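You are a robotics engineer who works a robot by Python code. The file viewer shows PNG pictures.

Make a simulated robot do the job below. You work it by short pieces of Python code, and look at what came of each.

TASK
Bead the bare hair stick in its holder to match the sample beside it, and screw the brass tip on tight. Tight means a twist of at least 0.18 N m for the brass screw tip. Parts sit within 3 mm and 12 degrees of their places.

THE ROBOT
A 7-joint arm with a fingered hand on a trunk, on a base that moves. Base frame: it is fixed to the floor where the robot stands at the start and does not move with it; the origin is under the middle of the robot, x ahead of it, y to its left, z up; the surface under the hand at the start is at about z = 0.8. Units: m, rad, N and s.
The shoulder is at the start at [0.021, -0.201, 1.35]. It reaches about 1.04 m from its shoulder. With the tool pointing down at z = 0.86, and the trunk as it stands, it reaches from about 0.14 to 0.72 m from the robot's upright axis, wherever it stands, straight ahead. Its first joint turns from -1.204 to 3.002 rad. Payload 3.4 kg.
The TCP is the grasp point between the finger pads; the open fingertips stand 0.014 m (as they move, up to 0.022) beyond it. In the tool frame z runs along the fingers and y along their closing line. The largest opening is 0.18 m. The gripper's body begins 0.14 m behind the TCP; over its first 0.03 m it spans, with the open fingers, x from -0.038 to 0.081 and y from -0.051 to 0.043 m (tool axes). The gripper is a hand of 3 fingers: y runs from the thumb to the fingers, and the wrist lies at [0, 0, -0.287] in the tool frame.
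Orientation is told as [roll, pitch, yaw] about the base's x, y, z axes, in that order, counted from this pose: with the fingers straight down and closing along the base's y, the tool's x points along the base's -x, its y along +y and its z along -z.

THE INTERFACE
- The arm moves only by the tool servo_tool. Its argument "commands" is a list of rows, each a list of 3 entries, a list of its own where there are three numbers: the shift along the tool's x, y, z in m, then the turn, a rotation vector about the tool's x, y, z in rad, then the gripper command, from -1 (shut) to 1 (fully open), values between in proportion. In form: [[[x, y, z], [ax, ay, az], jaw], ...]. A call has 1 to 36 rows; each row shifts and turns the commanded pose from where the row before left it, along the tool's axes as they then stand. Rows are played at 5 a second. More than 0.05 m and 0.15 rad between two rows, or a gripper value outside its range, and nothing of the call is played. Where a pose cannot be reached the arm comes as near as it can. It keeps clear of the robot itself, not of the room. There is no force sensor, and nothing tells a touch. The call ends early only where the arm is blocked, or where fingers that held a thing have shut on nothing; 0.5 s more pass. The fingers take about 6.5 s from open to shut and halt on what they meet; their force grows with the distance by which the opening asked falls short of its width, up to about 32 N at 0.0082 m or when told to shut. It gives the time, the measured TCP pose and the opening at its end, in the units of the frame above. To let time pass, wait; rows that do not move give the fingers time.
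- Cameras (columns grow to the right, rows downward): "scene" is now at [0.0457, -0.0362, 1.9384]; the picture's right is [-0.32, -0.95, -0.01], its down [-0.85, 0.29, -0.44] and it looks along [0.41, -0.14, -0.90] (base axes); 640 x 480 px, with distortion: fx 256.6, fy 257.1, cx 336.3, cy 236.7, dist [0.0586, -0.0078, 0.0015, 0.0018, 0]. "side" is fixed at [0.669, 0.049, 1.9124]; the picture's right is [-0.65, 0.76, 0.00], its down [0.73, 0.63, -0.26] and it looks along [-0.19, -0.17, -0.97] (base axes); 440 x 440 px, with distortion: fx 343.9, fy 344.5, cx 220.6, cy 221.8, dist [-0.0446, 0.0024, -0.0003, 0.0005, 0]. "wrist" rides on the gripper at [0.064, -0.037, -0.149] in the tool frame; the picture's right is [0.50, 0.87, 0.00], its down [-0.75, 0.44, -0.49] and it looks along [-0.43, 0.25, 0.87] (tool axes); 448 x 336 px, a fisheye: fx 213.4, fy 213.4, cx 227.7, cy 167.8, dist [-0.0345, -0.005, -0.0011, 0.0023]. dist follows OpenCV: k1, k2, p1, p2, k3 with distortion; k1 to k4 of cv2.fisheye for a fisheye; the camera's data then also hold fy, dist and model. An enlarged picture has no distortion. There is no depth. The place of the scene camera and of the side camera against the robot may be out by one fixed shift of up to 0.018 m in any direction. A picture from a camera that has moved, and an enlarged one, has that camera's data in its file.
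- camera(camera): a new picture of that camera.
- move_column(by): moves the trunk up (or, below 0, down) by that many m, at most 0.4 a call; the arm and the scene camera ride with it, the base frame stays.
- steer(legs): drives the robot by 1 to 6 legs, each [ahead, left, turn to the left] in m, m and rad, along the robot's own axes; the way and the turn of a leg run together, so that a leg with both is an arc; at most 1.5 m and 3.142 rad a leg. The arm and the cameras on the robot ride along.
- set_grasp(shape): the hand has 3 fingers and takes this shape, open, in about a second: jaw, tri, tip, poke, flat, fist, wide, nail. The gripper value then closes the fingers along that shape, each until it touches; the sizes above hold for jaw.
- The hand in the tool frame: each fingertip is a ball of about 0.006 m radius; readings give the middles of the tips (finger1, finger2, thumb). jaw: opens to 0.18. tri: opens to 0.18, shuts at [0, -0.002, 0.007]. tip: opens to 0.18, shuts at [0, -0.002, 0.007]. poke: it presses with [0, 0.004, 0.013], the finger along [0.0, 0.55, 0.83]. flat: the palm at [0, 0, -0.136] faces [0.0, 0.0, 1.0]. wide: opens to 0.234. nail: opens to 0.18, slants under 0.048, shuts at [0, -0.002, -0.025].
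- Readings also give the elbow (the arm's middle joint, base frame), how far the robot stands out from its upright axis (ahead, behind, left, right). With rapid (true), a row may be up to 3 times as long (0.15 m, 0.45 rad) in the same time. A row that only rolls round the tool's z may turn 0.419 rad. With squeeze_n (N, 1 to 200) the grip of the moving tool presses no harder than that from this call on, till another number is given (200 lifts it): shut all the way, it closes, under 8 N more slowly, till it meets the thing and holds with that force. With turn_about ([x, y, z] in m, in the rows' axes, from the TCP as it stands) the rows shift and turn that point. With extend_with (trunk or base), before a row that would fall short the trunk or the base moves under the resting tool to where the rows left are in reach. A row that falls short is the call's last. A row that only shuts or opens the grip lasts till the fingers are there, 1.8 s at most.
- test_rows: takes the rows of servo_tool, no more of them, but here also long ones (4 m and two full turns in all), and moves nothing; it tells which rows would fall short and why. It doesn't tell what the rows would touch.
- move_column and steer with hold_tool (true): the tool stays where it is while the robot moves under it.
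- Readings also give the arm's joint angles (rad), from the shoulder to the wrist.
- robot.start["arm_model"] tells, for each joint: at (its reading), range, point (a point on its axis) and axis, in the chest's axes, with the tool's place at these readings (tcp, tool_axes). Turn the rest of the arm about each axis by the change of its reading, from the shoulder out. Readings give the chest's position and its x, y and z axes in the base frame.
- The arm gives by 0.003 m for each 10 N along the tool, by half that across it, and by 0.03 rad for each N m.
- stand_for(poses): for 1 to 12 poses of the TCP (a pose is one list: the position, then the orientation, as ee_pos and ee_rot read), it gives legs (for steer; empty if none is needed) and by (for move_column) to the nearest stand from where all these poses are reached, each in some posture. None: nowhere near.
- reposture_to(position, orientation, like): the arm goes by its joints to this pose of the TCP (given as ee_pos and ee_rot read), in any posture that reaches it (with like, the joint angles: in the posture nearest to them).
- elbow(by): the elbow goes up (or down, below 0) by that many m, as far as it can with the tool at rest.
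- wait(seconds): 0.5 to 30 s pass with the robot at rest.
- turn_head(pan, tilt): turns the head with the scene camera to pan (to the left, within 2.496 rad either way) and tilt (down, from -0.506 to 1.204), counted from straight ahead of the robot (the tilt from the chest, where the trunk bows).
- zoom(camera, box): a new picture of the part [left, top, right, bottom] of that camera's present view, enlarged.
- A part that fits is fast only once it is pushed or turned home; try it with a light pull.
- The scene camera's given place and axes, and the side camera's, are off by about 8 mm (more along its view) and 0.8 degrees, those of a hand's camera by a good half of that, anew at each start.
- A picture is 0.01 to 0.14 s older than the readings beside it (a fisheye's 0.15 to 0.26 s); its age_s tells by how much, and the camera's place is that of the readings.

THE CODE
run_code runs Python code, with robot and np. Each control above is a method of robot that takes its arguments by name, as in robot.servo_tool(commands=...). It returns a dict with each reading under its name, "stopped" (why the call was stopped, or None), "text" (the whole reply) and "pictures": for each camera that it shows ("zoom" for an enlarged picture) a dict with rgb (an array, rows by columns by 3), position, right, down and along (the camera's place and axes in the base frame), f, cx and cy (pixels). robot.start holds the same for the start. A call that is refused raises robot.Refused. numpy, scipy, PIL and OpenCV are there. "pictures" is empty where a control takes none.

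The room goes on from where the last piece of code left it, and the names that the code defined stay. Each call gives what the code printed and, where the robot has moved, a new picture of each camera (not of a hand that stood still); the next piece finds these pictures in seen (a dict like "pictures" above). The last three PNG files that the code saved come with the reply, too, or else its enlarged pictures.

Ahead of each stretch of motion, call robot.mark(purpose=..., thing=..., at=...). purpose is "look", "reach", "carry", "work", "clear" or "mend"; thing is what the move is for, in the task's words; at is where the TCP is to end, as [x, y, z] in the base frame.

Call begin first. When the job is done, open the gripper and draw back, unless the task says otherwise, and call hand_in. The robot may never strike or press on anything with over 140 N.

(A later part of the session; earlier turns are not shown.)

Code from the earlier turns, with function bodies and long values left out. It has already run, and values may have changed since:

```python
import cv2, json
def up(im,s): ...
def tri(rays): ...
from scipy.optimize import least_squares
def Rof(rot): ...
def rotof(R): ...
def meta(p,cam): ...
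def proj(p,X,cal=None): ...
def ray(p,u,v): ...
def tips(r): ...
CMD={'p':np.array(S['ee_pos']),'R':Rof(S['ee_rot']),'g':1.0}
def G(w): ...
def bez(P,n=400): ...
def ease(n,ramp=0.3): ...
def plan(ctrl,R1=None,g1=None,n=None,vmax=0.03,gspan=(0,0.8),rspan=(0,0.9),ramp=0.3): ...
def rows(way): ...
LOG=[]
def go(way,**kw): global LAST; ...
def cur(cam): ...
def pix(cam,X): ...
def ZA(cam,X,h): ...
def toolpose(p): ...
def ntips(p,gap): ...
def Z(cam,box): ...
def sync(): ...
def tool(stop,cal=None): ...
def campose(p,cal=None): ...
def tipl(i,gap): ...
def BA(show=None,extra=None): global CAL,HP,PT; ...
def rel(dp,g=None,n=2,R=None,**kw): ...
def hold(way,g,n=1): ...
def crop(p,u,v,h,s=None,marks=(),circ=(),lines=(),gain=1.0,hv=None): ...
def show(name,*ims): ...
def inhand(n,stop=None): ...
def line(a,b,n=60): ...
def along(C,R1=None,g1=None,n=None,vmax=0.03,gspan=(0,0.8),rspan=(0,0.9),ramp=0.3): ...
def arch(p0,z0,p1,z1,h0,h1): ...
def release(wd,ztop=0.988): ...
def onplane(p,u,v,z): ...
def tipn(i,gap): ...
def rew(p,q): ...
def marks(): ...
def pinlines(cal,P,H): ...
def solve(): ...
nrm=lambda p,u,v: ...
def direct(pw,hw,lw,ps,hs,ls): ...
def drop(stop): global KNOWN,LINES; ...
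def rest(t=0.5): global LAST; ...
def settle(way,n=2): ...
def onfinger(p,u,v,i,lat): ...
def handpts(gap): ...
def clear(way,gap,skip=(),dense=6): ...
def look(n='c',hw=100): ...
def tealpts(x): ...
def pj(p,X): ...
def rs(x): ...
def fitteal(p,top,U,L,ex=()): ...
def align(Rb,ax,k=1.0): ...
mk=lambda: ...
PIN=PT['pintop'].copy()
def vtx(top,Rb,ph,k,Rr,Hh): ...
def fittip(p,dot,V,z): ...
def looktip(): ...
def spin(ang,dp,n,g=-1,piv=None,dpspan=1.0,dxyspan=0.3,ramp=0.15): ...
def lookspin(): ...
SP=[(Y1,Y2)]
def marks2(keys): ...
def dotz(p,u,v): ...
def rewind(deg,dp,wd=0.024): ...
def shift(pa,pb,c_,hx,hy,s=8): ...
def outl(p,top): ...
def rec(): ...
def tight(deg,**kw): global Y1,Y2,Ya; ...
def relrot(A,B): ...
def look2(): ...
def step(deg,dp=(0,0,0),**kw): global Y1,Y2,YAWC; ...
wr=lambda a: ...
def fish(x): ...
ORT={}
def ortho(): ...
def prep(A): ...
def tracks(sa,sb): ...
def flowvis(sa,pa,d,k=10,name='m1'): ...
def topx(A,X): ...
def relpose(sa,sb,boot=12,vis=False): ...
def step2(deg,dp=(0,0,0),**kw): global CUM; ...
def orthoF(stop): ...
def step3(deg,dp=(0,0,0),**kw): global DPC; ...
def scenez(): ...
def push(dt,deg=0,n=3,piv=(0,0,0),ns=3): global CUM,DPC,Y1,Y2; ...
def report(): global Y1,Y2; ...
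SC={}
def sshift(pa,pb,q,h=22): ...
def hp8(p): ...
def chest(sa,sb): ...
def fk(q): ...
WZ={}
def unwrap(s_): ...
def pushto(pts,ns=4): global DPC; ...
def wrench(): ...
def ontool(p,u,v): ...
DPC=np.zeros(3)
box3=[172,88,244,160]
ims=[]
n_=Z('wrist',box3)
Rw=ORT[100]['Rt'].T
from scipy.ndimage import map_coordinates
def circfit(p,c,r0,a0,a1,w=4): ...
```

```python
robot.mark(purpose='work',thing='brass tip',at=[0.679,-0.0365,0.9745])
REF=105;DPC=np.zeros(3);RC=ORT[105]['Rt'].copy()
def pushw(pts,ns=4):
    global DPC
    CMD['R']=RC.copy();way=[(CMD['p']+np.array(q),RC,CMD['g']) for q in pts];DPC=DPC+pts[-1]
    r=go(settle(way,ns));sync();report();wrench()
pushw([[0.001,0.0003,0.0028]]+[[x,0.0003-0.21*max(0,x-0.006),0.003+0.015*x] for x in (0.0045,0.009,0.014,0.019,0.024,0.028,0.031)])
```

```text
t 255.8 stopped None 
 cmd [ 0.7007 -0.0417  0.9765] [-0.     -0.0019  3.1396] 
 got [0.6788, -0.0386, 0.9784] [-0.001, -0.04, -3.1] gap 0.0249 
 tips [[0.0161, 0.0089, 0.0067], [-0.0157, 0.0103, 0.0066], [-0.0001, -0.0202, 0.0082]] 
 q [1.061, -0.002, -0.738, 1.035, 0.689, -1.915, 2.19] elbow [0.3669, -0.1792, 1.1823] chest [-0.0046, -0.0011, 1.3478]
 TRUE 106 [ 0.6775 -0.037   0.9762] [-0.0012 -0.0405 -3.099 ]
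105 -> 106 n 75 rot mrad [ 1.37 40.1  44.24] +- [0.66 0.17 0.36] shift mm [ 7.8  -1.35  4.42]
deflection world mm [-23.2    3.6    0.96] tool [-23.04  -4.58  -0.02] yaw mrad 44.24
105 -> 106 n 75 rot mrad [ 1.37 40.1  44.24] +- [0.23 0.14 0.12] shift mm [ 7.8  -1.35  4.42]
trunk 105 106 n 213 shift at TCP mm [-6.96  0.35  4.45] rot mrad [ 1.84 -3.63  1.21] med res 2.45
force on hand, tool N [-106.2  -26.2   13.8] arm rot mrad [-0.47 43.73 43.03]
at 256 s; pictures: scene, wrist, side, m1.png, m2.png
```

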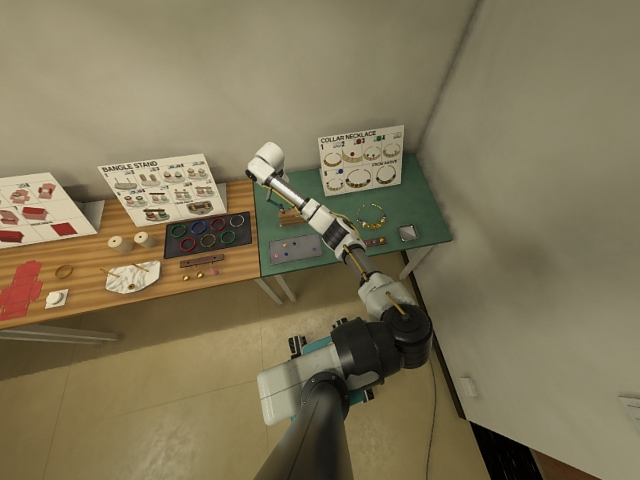

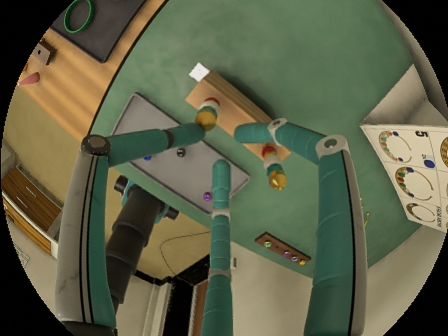

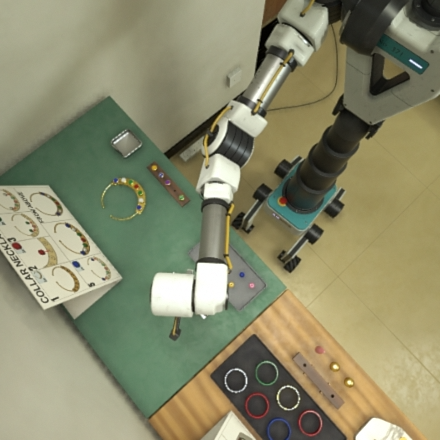

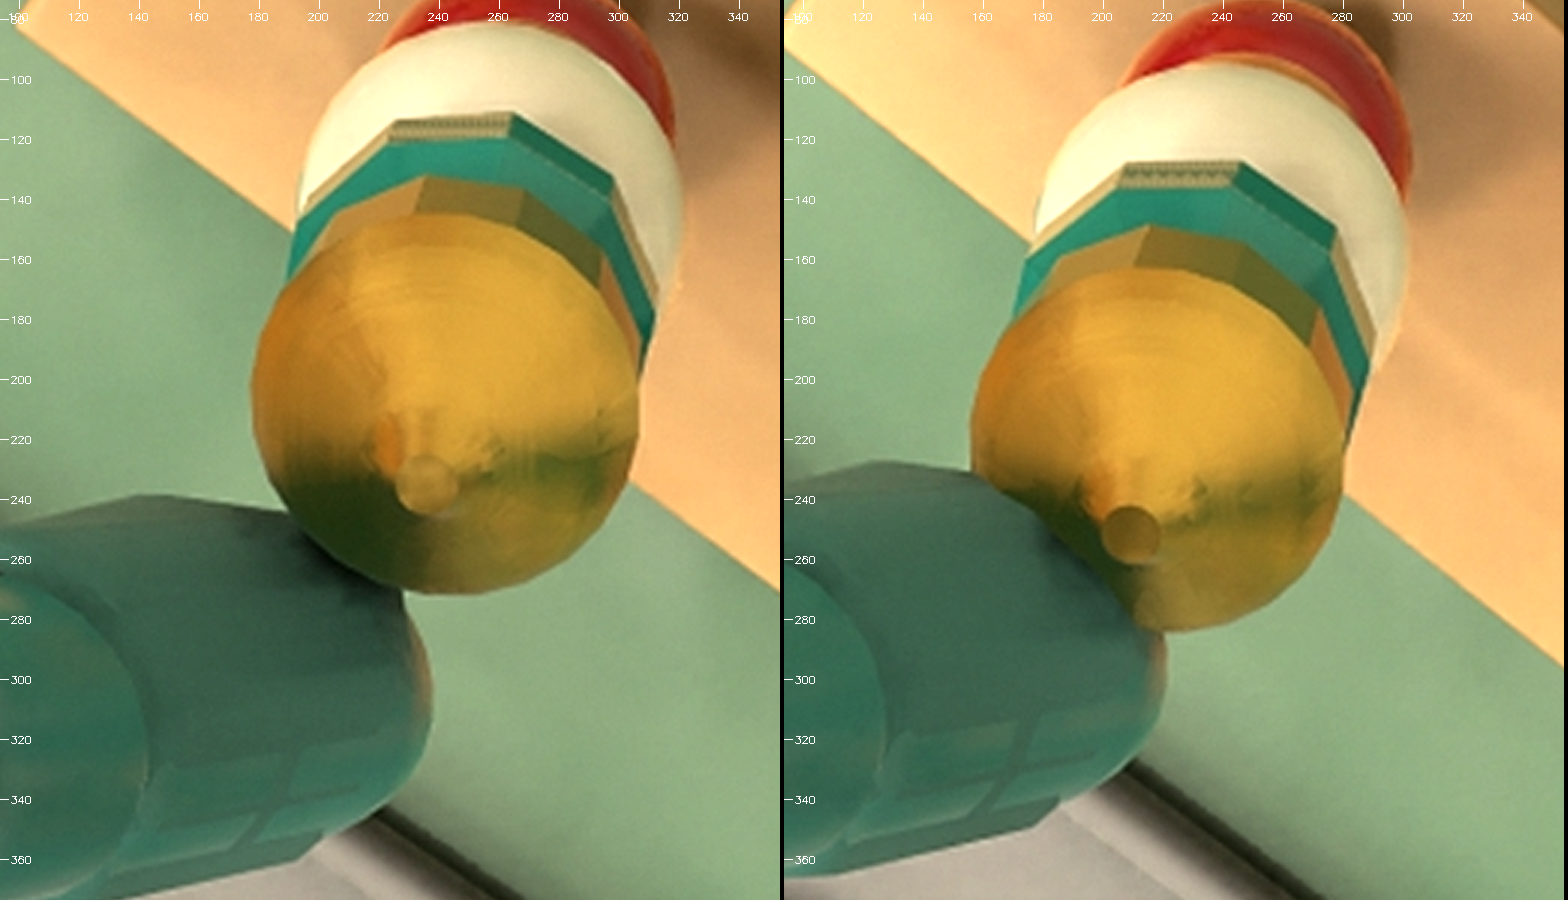

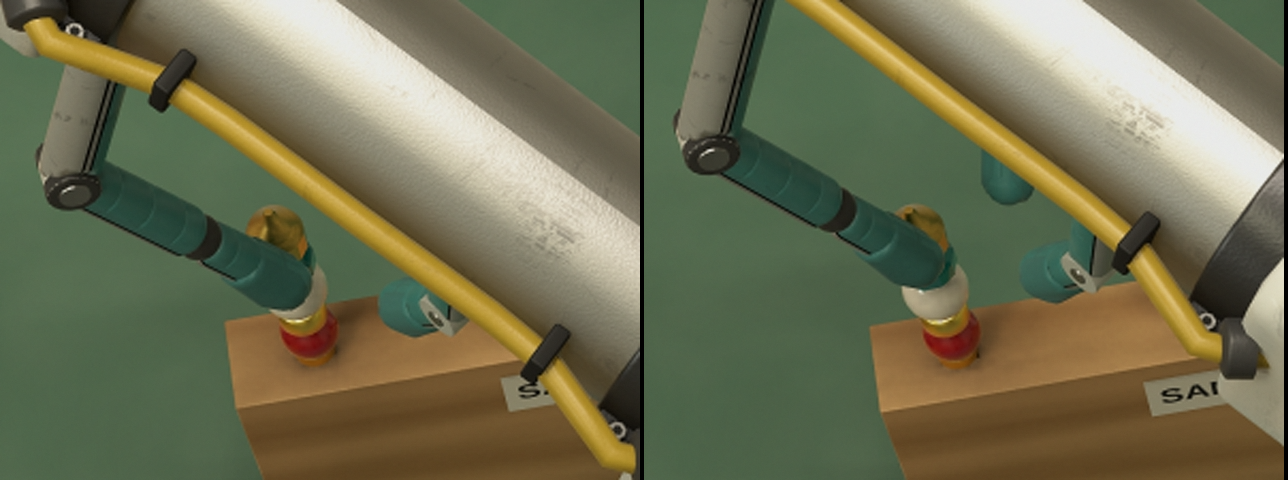

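```python
pushw([[0.0005,0.001,-0.0005],[0.001,0.002,-0.001]],ns=4)
```

```text
t 257.4 stopped None 
 cmd [ 0.6785 -0.035   0.9752] [-0.     -0.0019  3.1396] 
 got [0.6785, -0.0351, 0.9782] [-0.004, -0.04, -3.103] gap 0.0242 
 tips [[0.0161, 0.0089, 0.0067], [-0.0157, 0.0103, 0.0066], [0.0001, -0.0178, 0.0072]] 
 q [1.063, -0.005, -0.738, 1.026, 0.689, -1.911, 2.192] elbow [0.3719, -0.179, 1.1815] chest [-0.006, -0.0016, 1.3476]
 TRUE 107 [ 0.6768 -0.0367  0.9758] [-0.003  -0.0409 -3.1011]
105 -> 107 n 86 rot mrad [ 3.85 40.21 42.27] +- [0.17 0.25 0.11] shift mm [7.62 1.72 3.69]
deflection world mm [-24.38   4.67   1.22] tool [-24.21  -5.66  -0.22] yaw mrad 42.27
105 -> 107 n 86 rot mrad [ 3.85 40.21 42.27] +- [0.14 0.18 0.01] shift mm [7.62 1.72 3.69]
trunk 105 107 n 214 shift at TCP mm [-7.4   0.52  4.74] rot mrad [ 1.82 -3.85  1.3 ] med res 2.66
force on hand, tool N [-111.   -32.1   14. ] arm rot mrad [ 2.03 44.05 40.97]
at 257 s; pictures: scene, wrist, side, m1.png, m2.png
```

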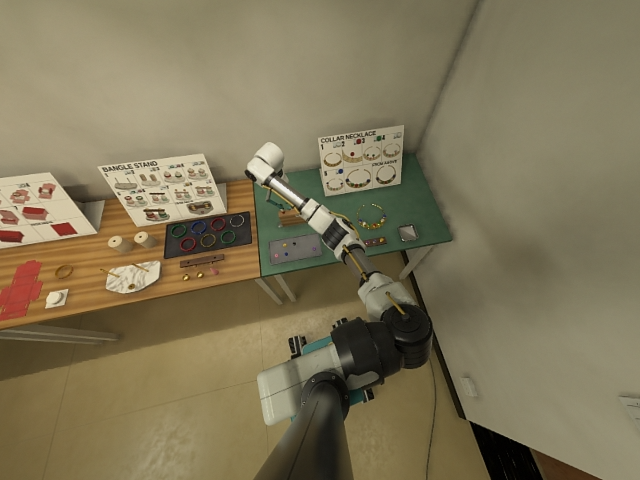

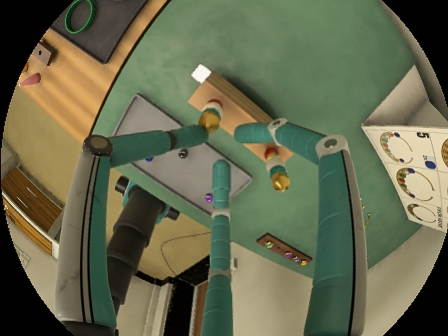

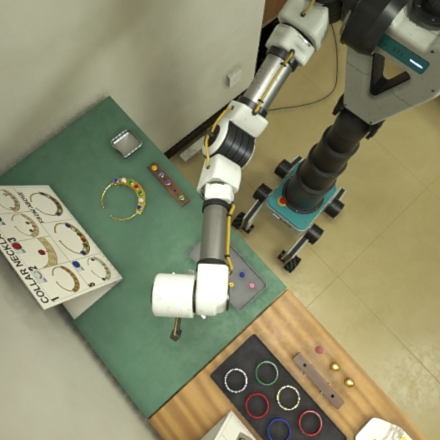

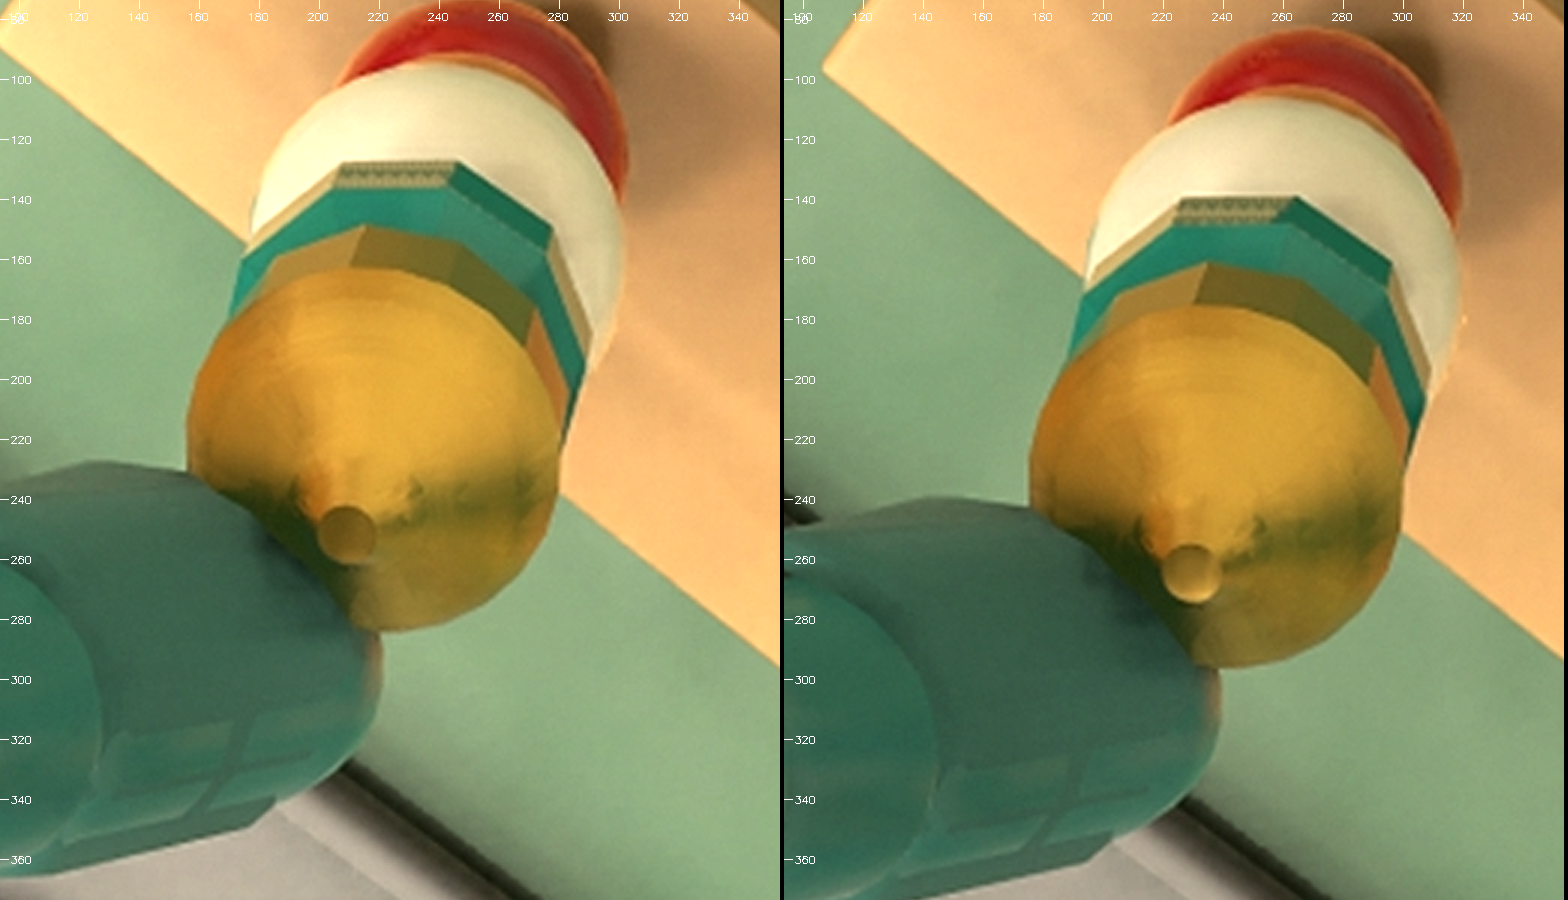

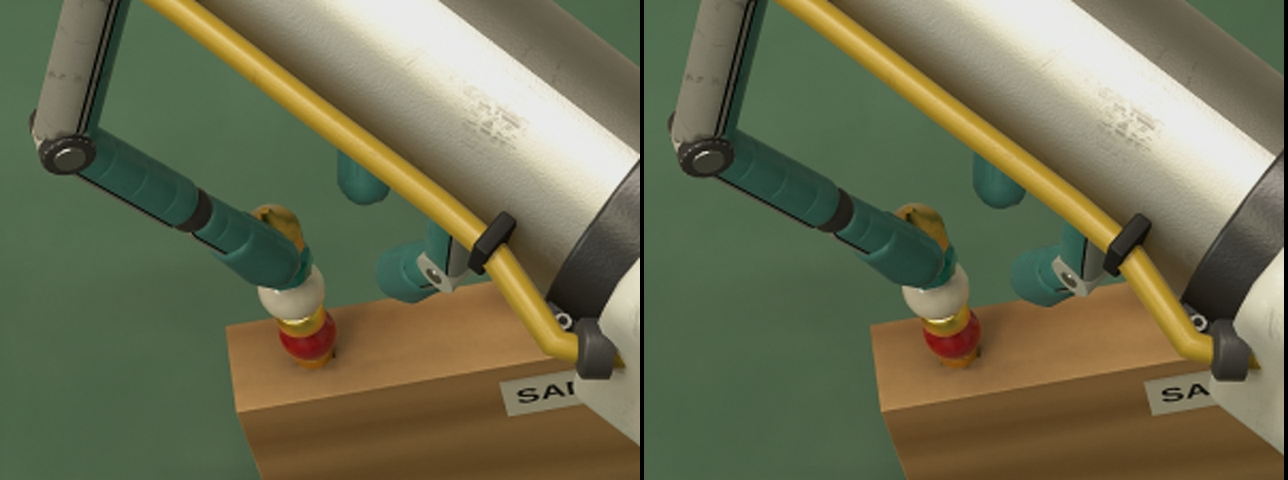

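```python
pushw([[0,0.002,0],[0,0.004,0]],ns=4)
```

```text
t 259.2 stopped None 
 cmd [ 0.6768 -0.0327  0.9758] [-0.     -0.0019  3.1396] 
 got [0.6783, -0.0346, 0.9777] [-0.002, -0.039, -3.106] gap 0.0236 
 tips [[0.0161, 0.0089, 0.0067], [-0.0157, 0.0103, 0.0066], [-0.0006, -0.0165, 0.0071]] 
 q [1.066, -0.014, -0.742, 1.014, 0.684, -1.908, 2.196] elbow [0.3694, -0.1748, 1.1784] chest [-0.0054, -0.0023, 1.3472]
 TRUE 108 [ 0.678  -0.0337  0.9768] [ 0.0017 -0.0398 -3.1057]
105 -> 108 n 79 rot mrad [ 0.62 40.13 38.31] +- [0.13 0.24 0.11] shift mm [7.66 3.46 3.53]
deflection world mm [-24.34   2.41   1.07] tool [-24.27  -3.28  -0.11] yaw mrad 38.31
105 -> 108 n 79 rot mrad [ 0.62 40.13 38.31] +- [0.16 0.21 0.06] shift mm [7.66 3.46 3.53]
trunk 105 108 n 214 shift at TCP mm [-7.7  -0.37  5.06] rot mrad [ 2.57 -3.96  1.07] med res 2.57
force on hand, tool N [-109.1  -22.6   15.5] arm rot mrad [-1.95 44.09 37.23]
at 259 s; pictures: scene, wrist, side, m1.png, m2.png
```

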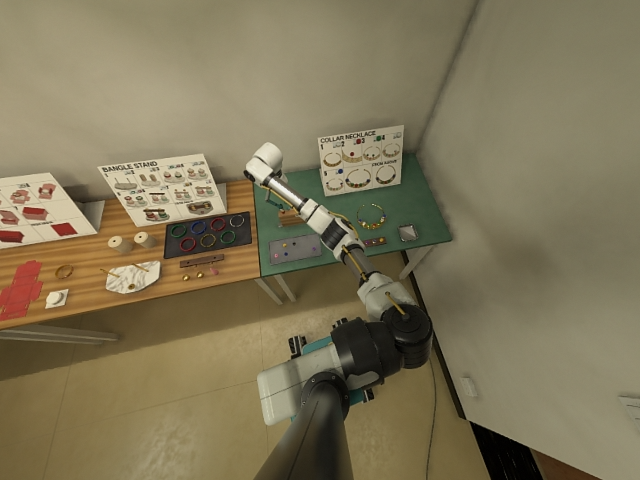

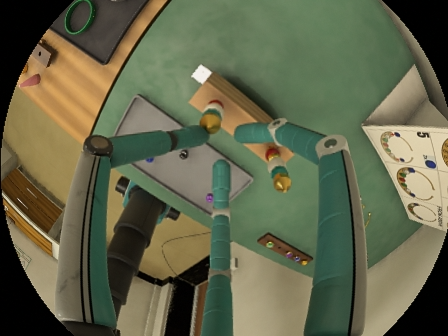

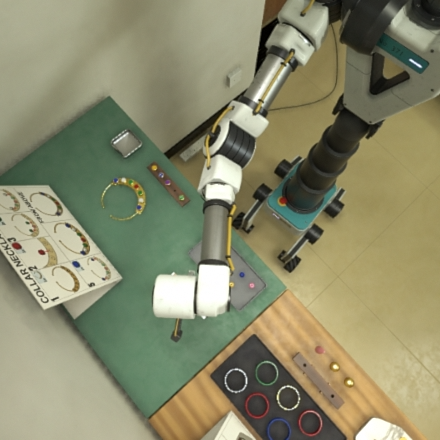

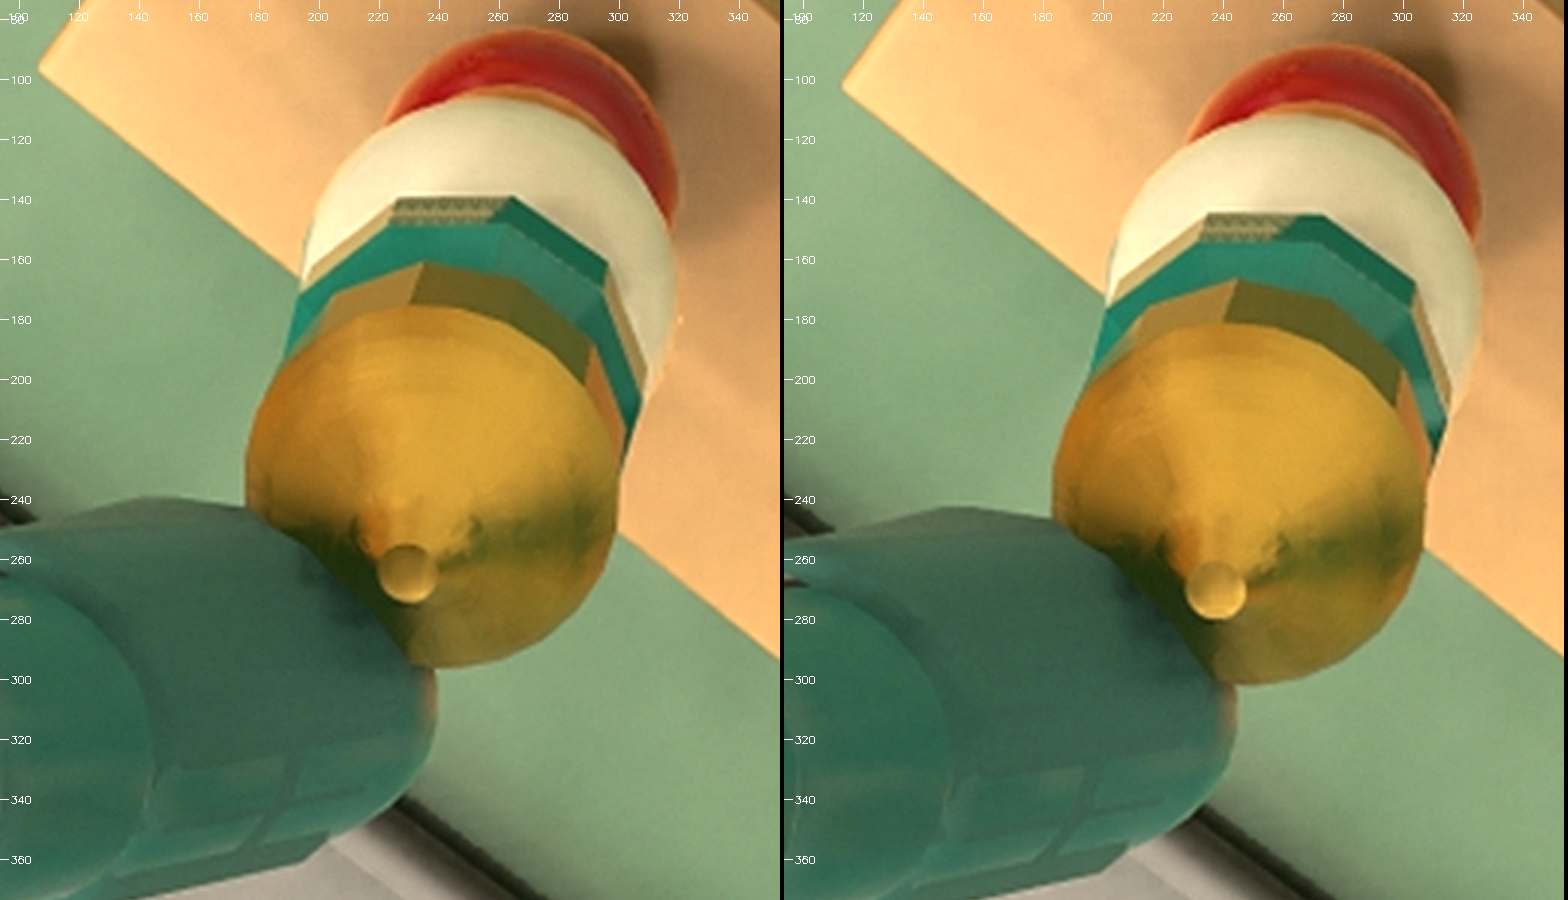

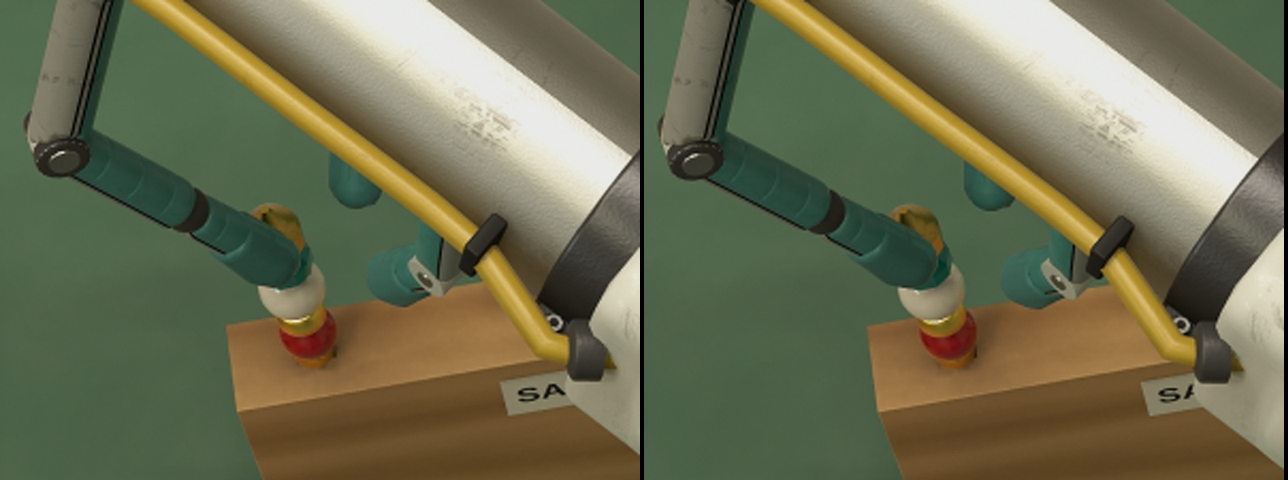

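```python
import inspect
robot.mark(purpose='work',thing='brass tip',at=[0.678,-0.029,0.977])
pushw([np.array([0,0.002,0]),np.array([0,0.0045,0])],ns=4)
print(chest(REF,len(LOG))*1000)
```

```text
t 261.0 stopped None 
 cmd [ 0.678  -0.0292  0.9768] [-0.     -0.0019  3.1396] 
 got [0.6783, -0.0326, 0.978] [0.004, -0.04, -3.108] gap 0.0236 
 tips [[0.0161, 0.0089, 0.0067], [-0.0157, 0.0103, 0.0066], [-0.0006, -0.0165, 0.0071]] 
 q [1.07, -0.021, -0.745, 1.005, 0.681, -1.906, 2.201] elbow [0.3692, -0.1703, 1.1861] chest [-0.0066, -0.0041, 1.3482]
 TRUE 109 [ 0.6786 -0.0314  0.977 ] [ 0.0034 -0.0382 -3.1085]
105 -> 109 n 81 rot mrad [-3.05 40.3  34.73] +- [0.64 0.42 0.28] shift mm [7.8  4.68 3.65]
deflection world mm [-24.2   -0.87   1.18] tool [-24.24   0.07  -0.26] yaw mrad 34.73
105 -> 109 n 81 rot mrad [-3.05 40.3  34.73] +- [0.1  0.11 0.14] shift mm [7.8  4.68 3.65]
trunk 105 109 n 215 shift at TCP mm [-7.74 -1.46  5.07] rot mrad [ 3.45 -3.97  0.79] med res 2.46
force on hand, tool N [-108.5   -7.6   15. ] arm rot mrad [-6.5  44.27 33.94]
trunk 105 109 n 215 shift at TCP mm [-7.74 -1.46  5.07] rot mrad [ 3.45 -3.97  0.79] med res 2.46
[-7.7435 -1.4585  5.0691  3.4482 -3.9727  0.793 ]
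at 261 s; pictures: scene, wrist, side, m1.png, m2.png
```

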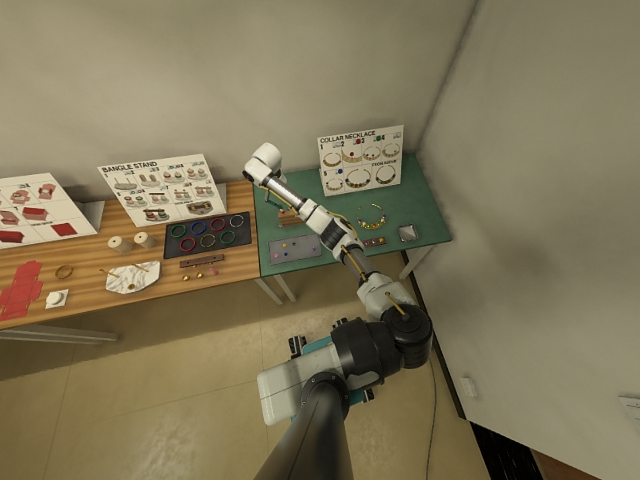

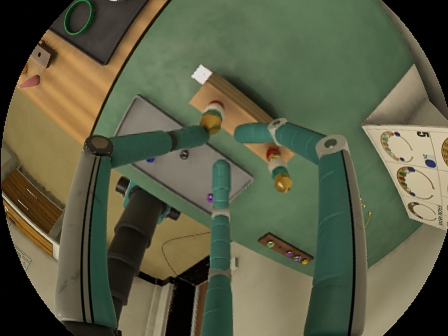

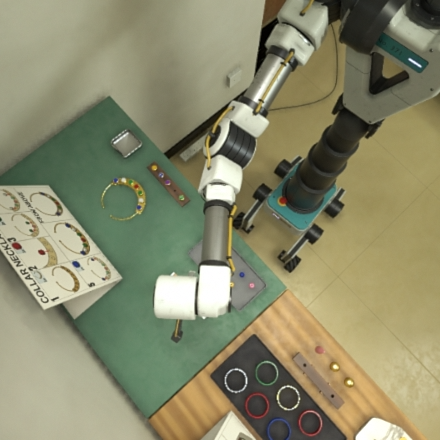

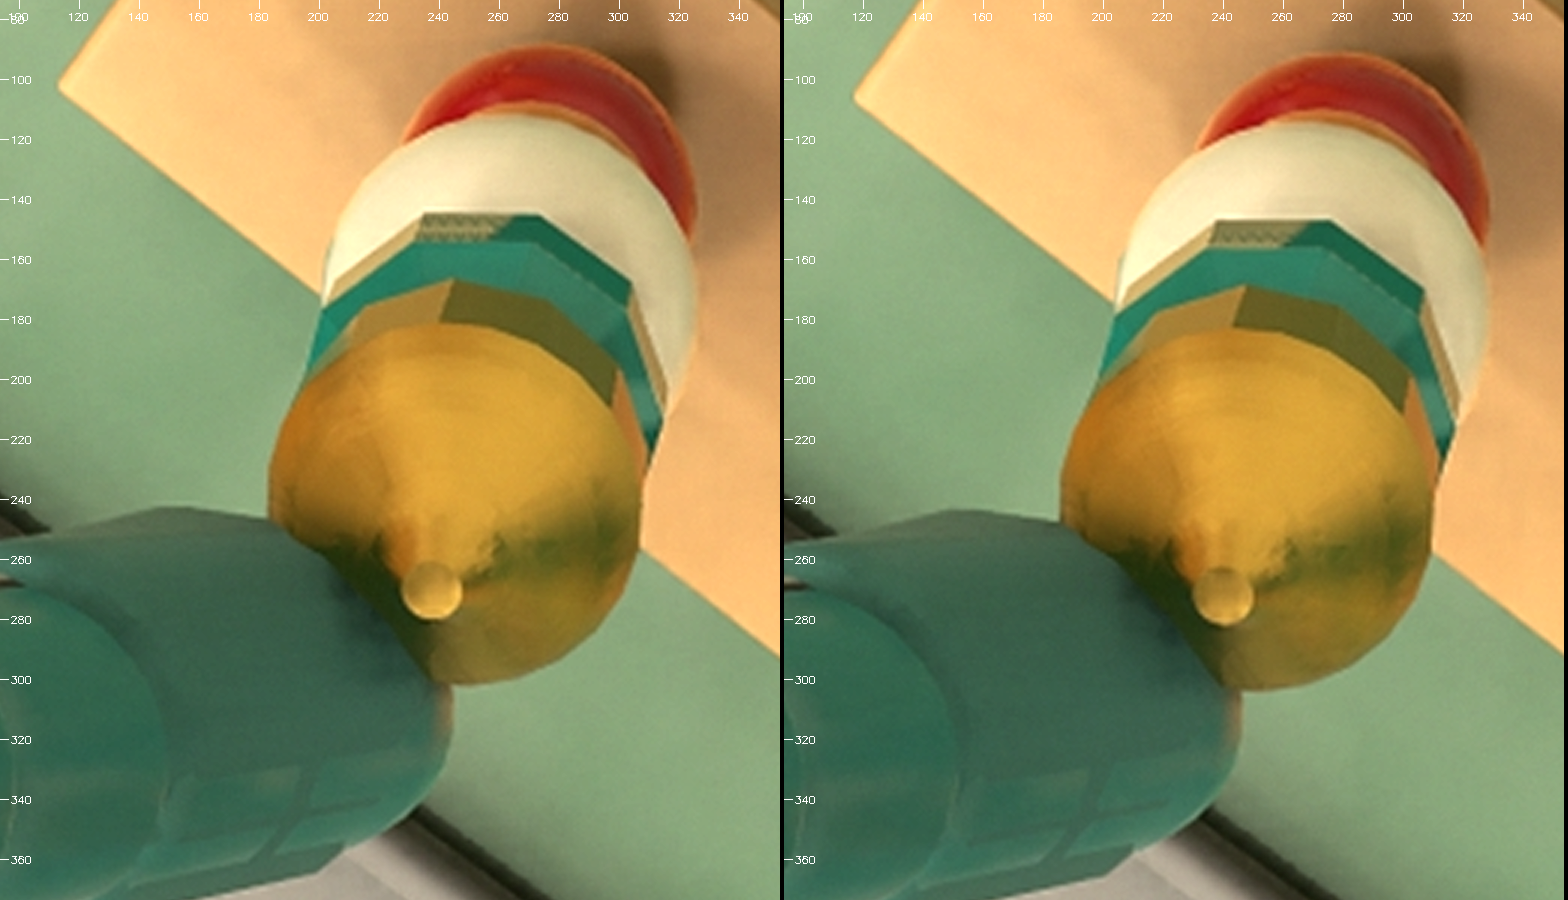

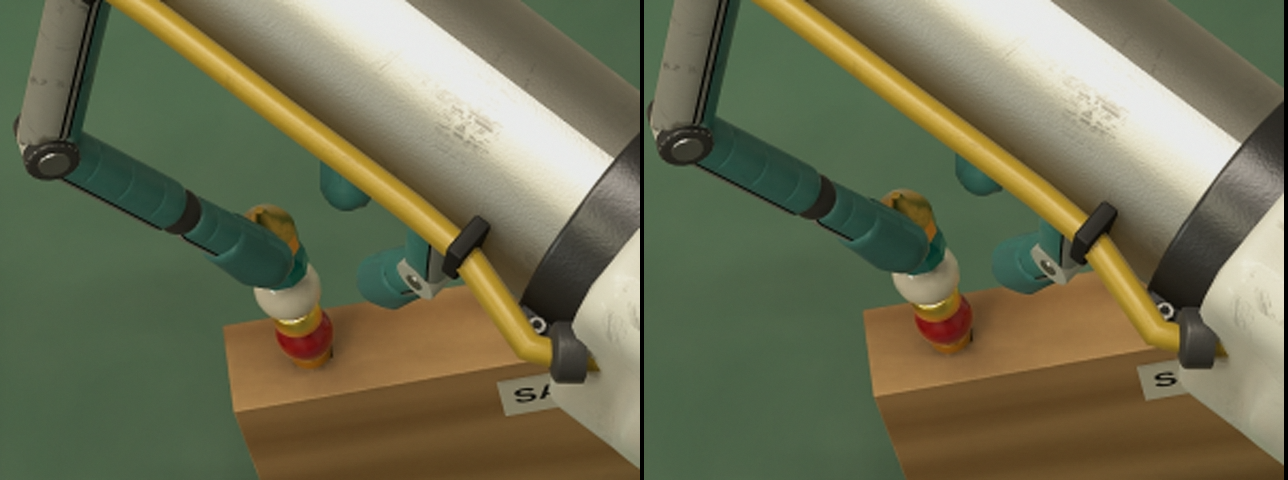

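```python
pushw([np.array([0,0.0025,0]),np.array([0,0.005,0])],ns=4)
```

```text
t 262.4 stopped None 
 cmd [ 0.6786 -0.0264  0.977 ] [-0.     -0.0019  3.1396] 
 got [0.7015, -0.0287, 0.9759] [0.002, 0.0, 3.139] gap 0.0229 
 tips [[0.0161, 0.0089, 0.0067], [-0.0157, 0.0103, 0.0066], [0.0001, -0.019, 0.0074]] 
 q [1.077, -0.028, -0.744, 1.002, 0.654, -1.869, 2.231] elbow [0.3705, -0.1692, 1.1843] chest [0.0067, -0.0028, 1.3483]
 TRUE 110 [ 0.7002 -0.0271  0.9754] [ 0.001  -0.0001  3.1401]
105 -> 110 n 53 rot mrad [-0.3   0.03 -0.23] +- [0.22 0.38 0.2 ] shift mm [31.1  10.19  2.72]
deflection world mm [-0.9  -0.36  0.26] tool [-0.9   0.36 -0.26] yaw mrad -0.23
105 -> 110 n 53 rot mrad [-0.3   0.03 -0.23] +- [0.25 0.4  0.16] shift mm [31.1  10.19  2.72]
trunk 105 110 n 213 shift at TCP mm [ 0.31  0.38 -1.17] rot mrad [-0.32  0.42  0.09] med res 0.26
force on hand, tool N [-8.1  4.9 -4.8] arm rot mrad [ 0.02 -0.39 -0.32]
at 262 s; pictures: scene, wrist, side, m1.png, m2.png
```

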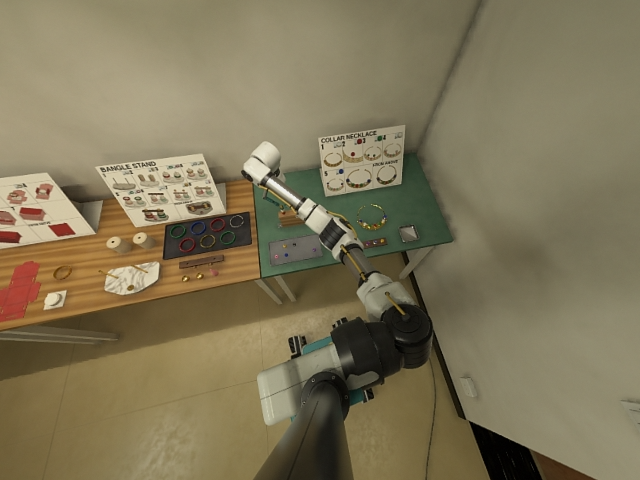

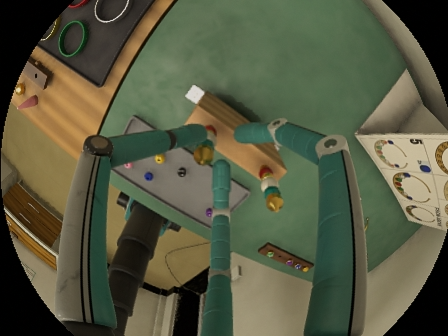

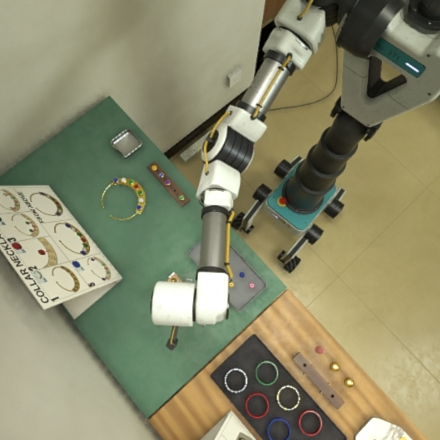

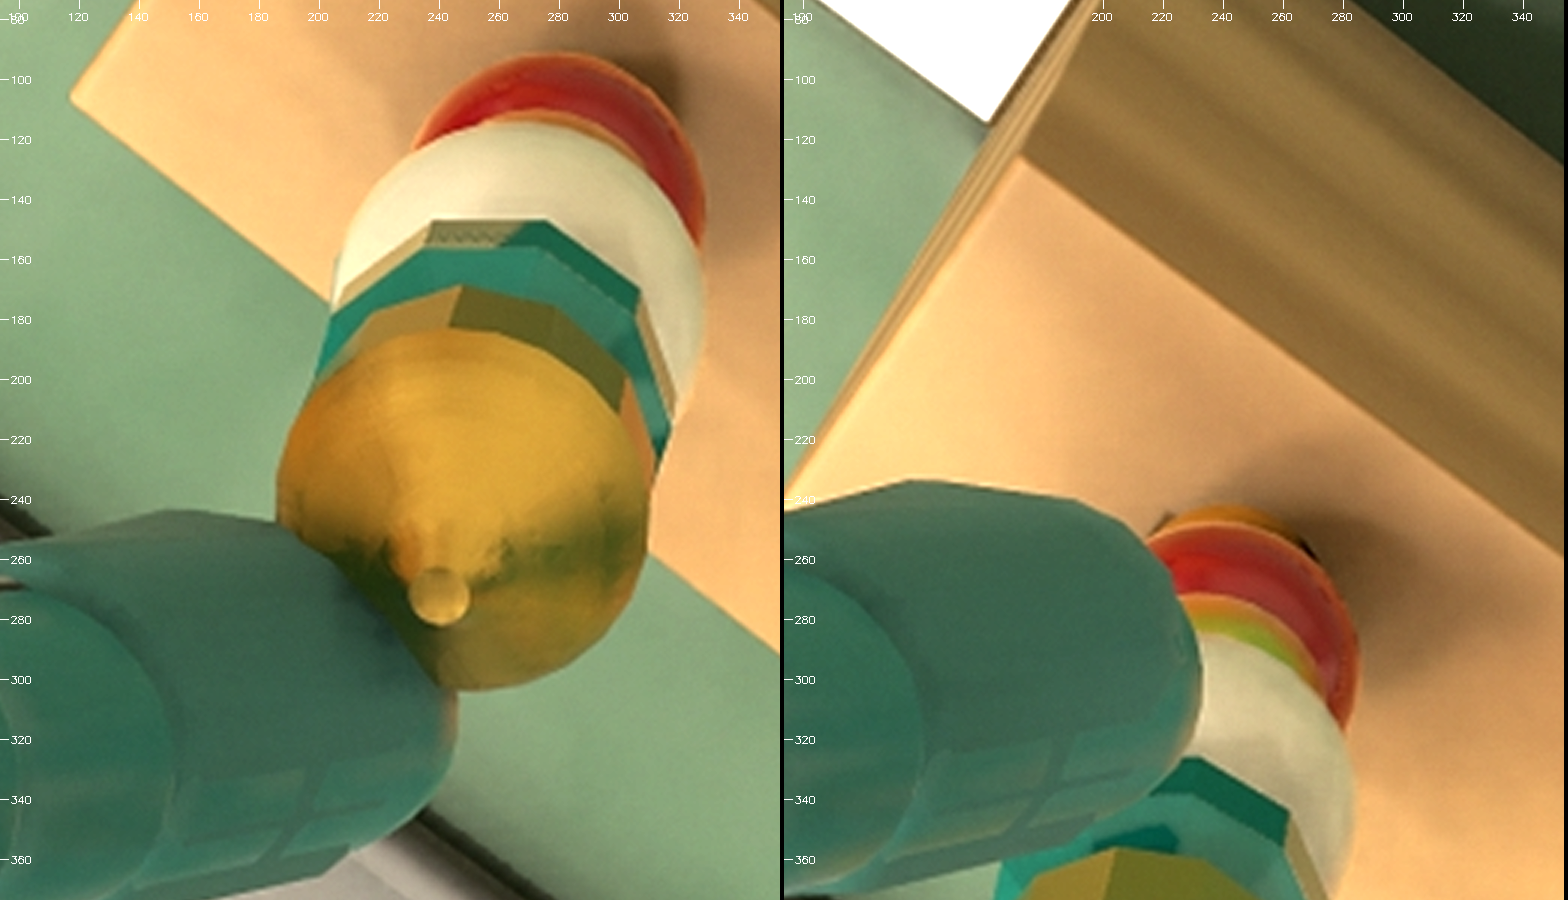

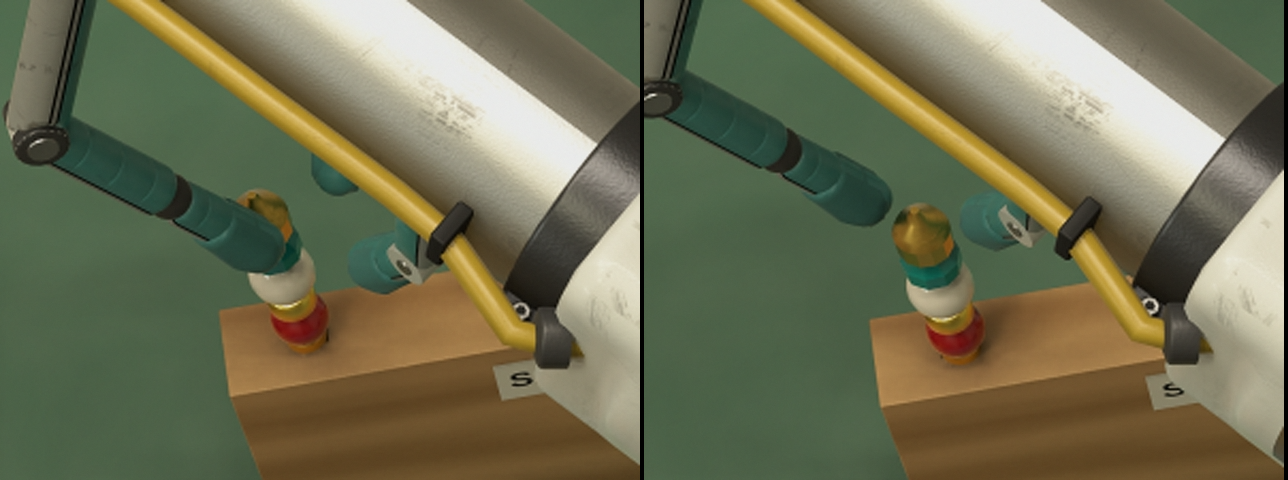

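```python
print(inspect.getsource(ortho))
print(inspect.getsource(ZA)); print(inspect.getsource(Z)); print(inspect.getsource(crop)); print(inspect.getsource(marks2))
print(PT,PIN,box3)
A=ZA('wrist',np.array([0.6857,-0.0184,0.968]),30)
show('m1',crop(A,224,224,200,s=2.2,gain=1.6))
```

```text
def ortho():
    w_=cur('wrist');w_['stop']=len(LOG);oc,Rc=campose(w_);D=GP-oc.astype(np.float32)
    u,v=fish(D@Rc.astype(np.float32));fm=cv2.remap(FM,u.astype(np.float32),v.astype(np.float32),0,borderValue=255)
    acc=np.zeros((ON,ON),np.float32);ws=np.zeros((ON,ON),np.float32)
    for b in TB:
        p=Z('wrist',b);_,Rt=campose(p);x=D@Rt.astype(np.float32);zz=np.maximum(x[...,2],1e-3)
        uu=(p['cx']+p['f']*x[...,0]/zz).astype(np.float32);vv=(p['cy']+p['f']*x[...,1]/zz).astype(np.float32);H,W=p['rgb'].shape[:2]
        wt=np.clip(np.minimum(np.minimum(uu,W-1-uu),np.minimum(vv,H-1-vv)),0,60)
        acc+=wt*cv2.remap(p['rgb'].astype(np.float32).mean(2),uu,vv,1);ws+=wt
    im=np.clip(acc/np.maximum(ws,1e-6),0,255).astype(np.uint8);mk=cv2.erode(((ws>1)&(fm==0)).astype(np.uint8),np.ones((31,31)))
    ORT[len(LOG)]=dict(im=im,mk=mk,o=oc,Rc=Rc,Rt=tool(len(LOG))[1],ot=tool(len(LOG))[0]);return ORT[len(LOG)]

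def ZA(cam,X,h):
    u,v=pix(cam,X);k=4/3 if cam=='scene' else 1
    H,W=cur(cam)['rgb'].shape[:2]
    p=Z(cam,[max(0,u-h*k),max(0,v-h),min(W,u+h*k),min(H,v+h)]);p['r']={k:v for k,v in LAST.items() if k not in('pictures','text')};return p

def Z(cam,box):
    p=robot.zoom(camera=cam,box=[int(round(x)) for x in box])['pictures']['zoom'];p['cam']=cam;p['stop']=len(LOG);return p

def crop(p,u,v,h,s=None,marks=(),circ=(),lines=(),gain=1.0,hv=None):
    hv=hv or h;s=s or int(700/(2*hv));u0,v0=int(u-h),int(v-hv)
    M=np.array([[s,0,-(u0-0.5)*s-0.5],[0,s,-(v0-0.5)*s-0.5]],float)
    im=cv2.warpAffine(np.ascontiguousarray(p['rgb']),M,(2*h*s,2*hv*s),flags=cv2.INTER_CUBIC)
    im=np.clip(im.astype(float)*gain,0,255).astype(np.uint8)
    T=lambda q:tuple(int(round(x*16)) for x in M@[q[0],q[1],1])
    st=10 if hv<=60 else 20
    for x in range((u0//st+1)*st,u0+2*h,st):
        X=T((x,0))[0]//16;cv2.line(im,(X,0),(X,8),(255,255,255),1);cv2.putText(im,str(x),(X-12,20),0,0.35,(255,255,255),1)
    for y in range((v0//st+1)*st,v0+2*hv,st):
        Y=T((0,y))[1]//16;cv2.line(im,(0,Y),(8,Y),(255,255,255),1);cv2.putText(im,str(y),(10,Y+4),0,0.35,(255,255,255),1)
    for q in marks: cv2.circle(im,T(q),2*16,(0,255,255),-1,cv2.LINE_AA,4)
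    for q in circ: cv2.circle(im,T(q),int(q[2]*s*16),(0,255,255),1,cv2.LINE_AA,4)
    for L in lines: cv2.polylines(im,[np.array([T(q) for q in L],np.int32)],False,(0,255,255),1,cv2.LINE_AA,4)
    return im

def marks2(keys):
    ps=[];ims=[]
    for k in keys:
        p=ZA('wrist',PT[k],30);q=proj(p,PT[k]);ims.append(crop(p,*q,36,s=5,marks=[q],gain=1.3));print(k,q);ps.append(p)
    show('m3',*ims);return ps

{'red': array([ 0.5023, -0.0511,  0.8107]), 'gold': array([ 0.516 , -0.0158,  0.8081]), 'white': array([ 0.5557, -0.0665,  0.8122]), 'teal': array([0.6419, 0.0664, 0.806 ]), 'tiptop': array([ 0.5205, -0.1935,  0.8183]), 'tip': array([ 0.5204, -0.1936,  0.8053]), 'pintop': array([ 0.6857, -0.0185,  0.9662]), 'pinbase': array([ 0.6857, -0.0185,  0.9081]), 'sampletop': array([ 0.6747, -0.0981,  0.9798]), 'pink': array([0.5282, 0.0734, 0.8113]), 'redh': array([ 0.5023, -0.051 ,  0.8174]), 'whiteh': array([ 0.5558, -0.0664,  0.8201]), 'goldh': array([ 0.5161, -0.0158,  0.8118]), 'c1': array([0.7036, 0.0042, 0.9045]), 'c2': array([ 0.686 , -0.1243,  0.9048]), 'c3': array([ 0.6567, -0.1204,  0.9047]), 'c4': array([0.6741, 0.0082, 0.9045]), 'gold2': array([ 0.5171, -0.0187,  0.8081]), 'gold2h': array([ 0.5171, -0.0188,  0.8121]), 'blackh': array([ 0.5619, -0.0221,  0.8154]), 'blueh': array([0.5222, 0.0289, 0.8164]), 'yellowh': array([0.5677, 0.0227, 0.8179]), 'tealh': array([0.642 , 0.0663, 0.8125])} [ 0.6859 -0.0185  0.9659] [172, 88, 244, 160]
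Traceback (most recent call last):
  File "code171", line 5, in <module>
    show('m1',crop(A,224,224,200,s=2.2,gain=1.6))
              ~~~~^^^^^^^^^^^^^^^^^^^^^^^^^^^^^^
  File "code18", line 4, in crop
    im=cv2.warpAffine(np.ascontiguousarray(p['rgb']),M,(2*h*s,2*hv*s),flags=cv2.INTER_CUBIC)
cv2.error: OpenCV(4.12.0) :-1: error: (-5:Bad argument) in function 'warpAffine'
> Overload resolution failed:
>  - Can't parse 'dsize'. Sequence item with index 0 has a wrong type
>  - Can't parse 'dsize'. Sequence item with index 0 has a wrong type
at 262 s; pictures: 1169_zoom.png
```

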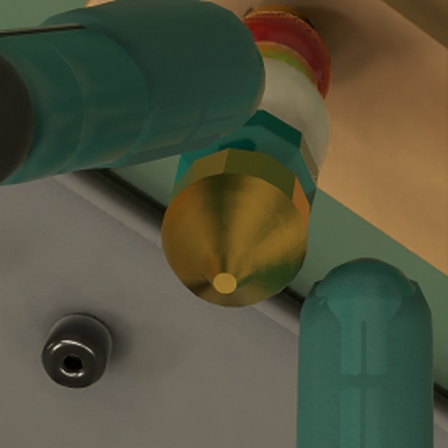

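```python
Ypre=SP[-2][0]
show('m1',crop(Ypre,255,215,100,s=4,gain=1.6),crop(A,240,205,100,s=4,gain=1.8))
```

```text
at 262 s; pictures: m1.png
```

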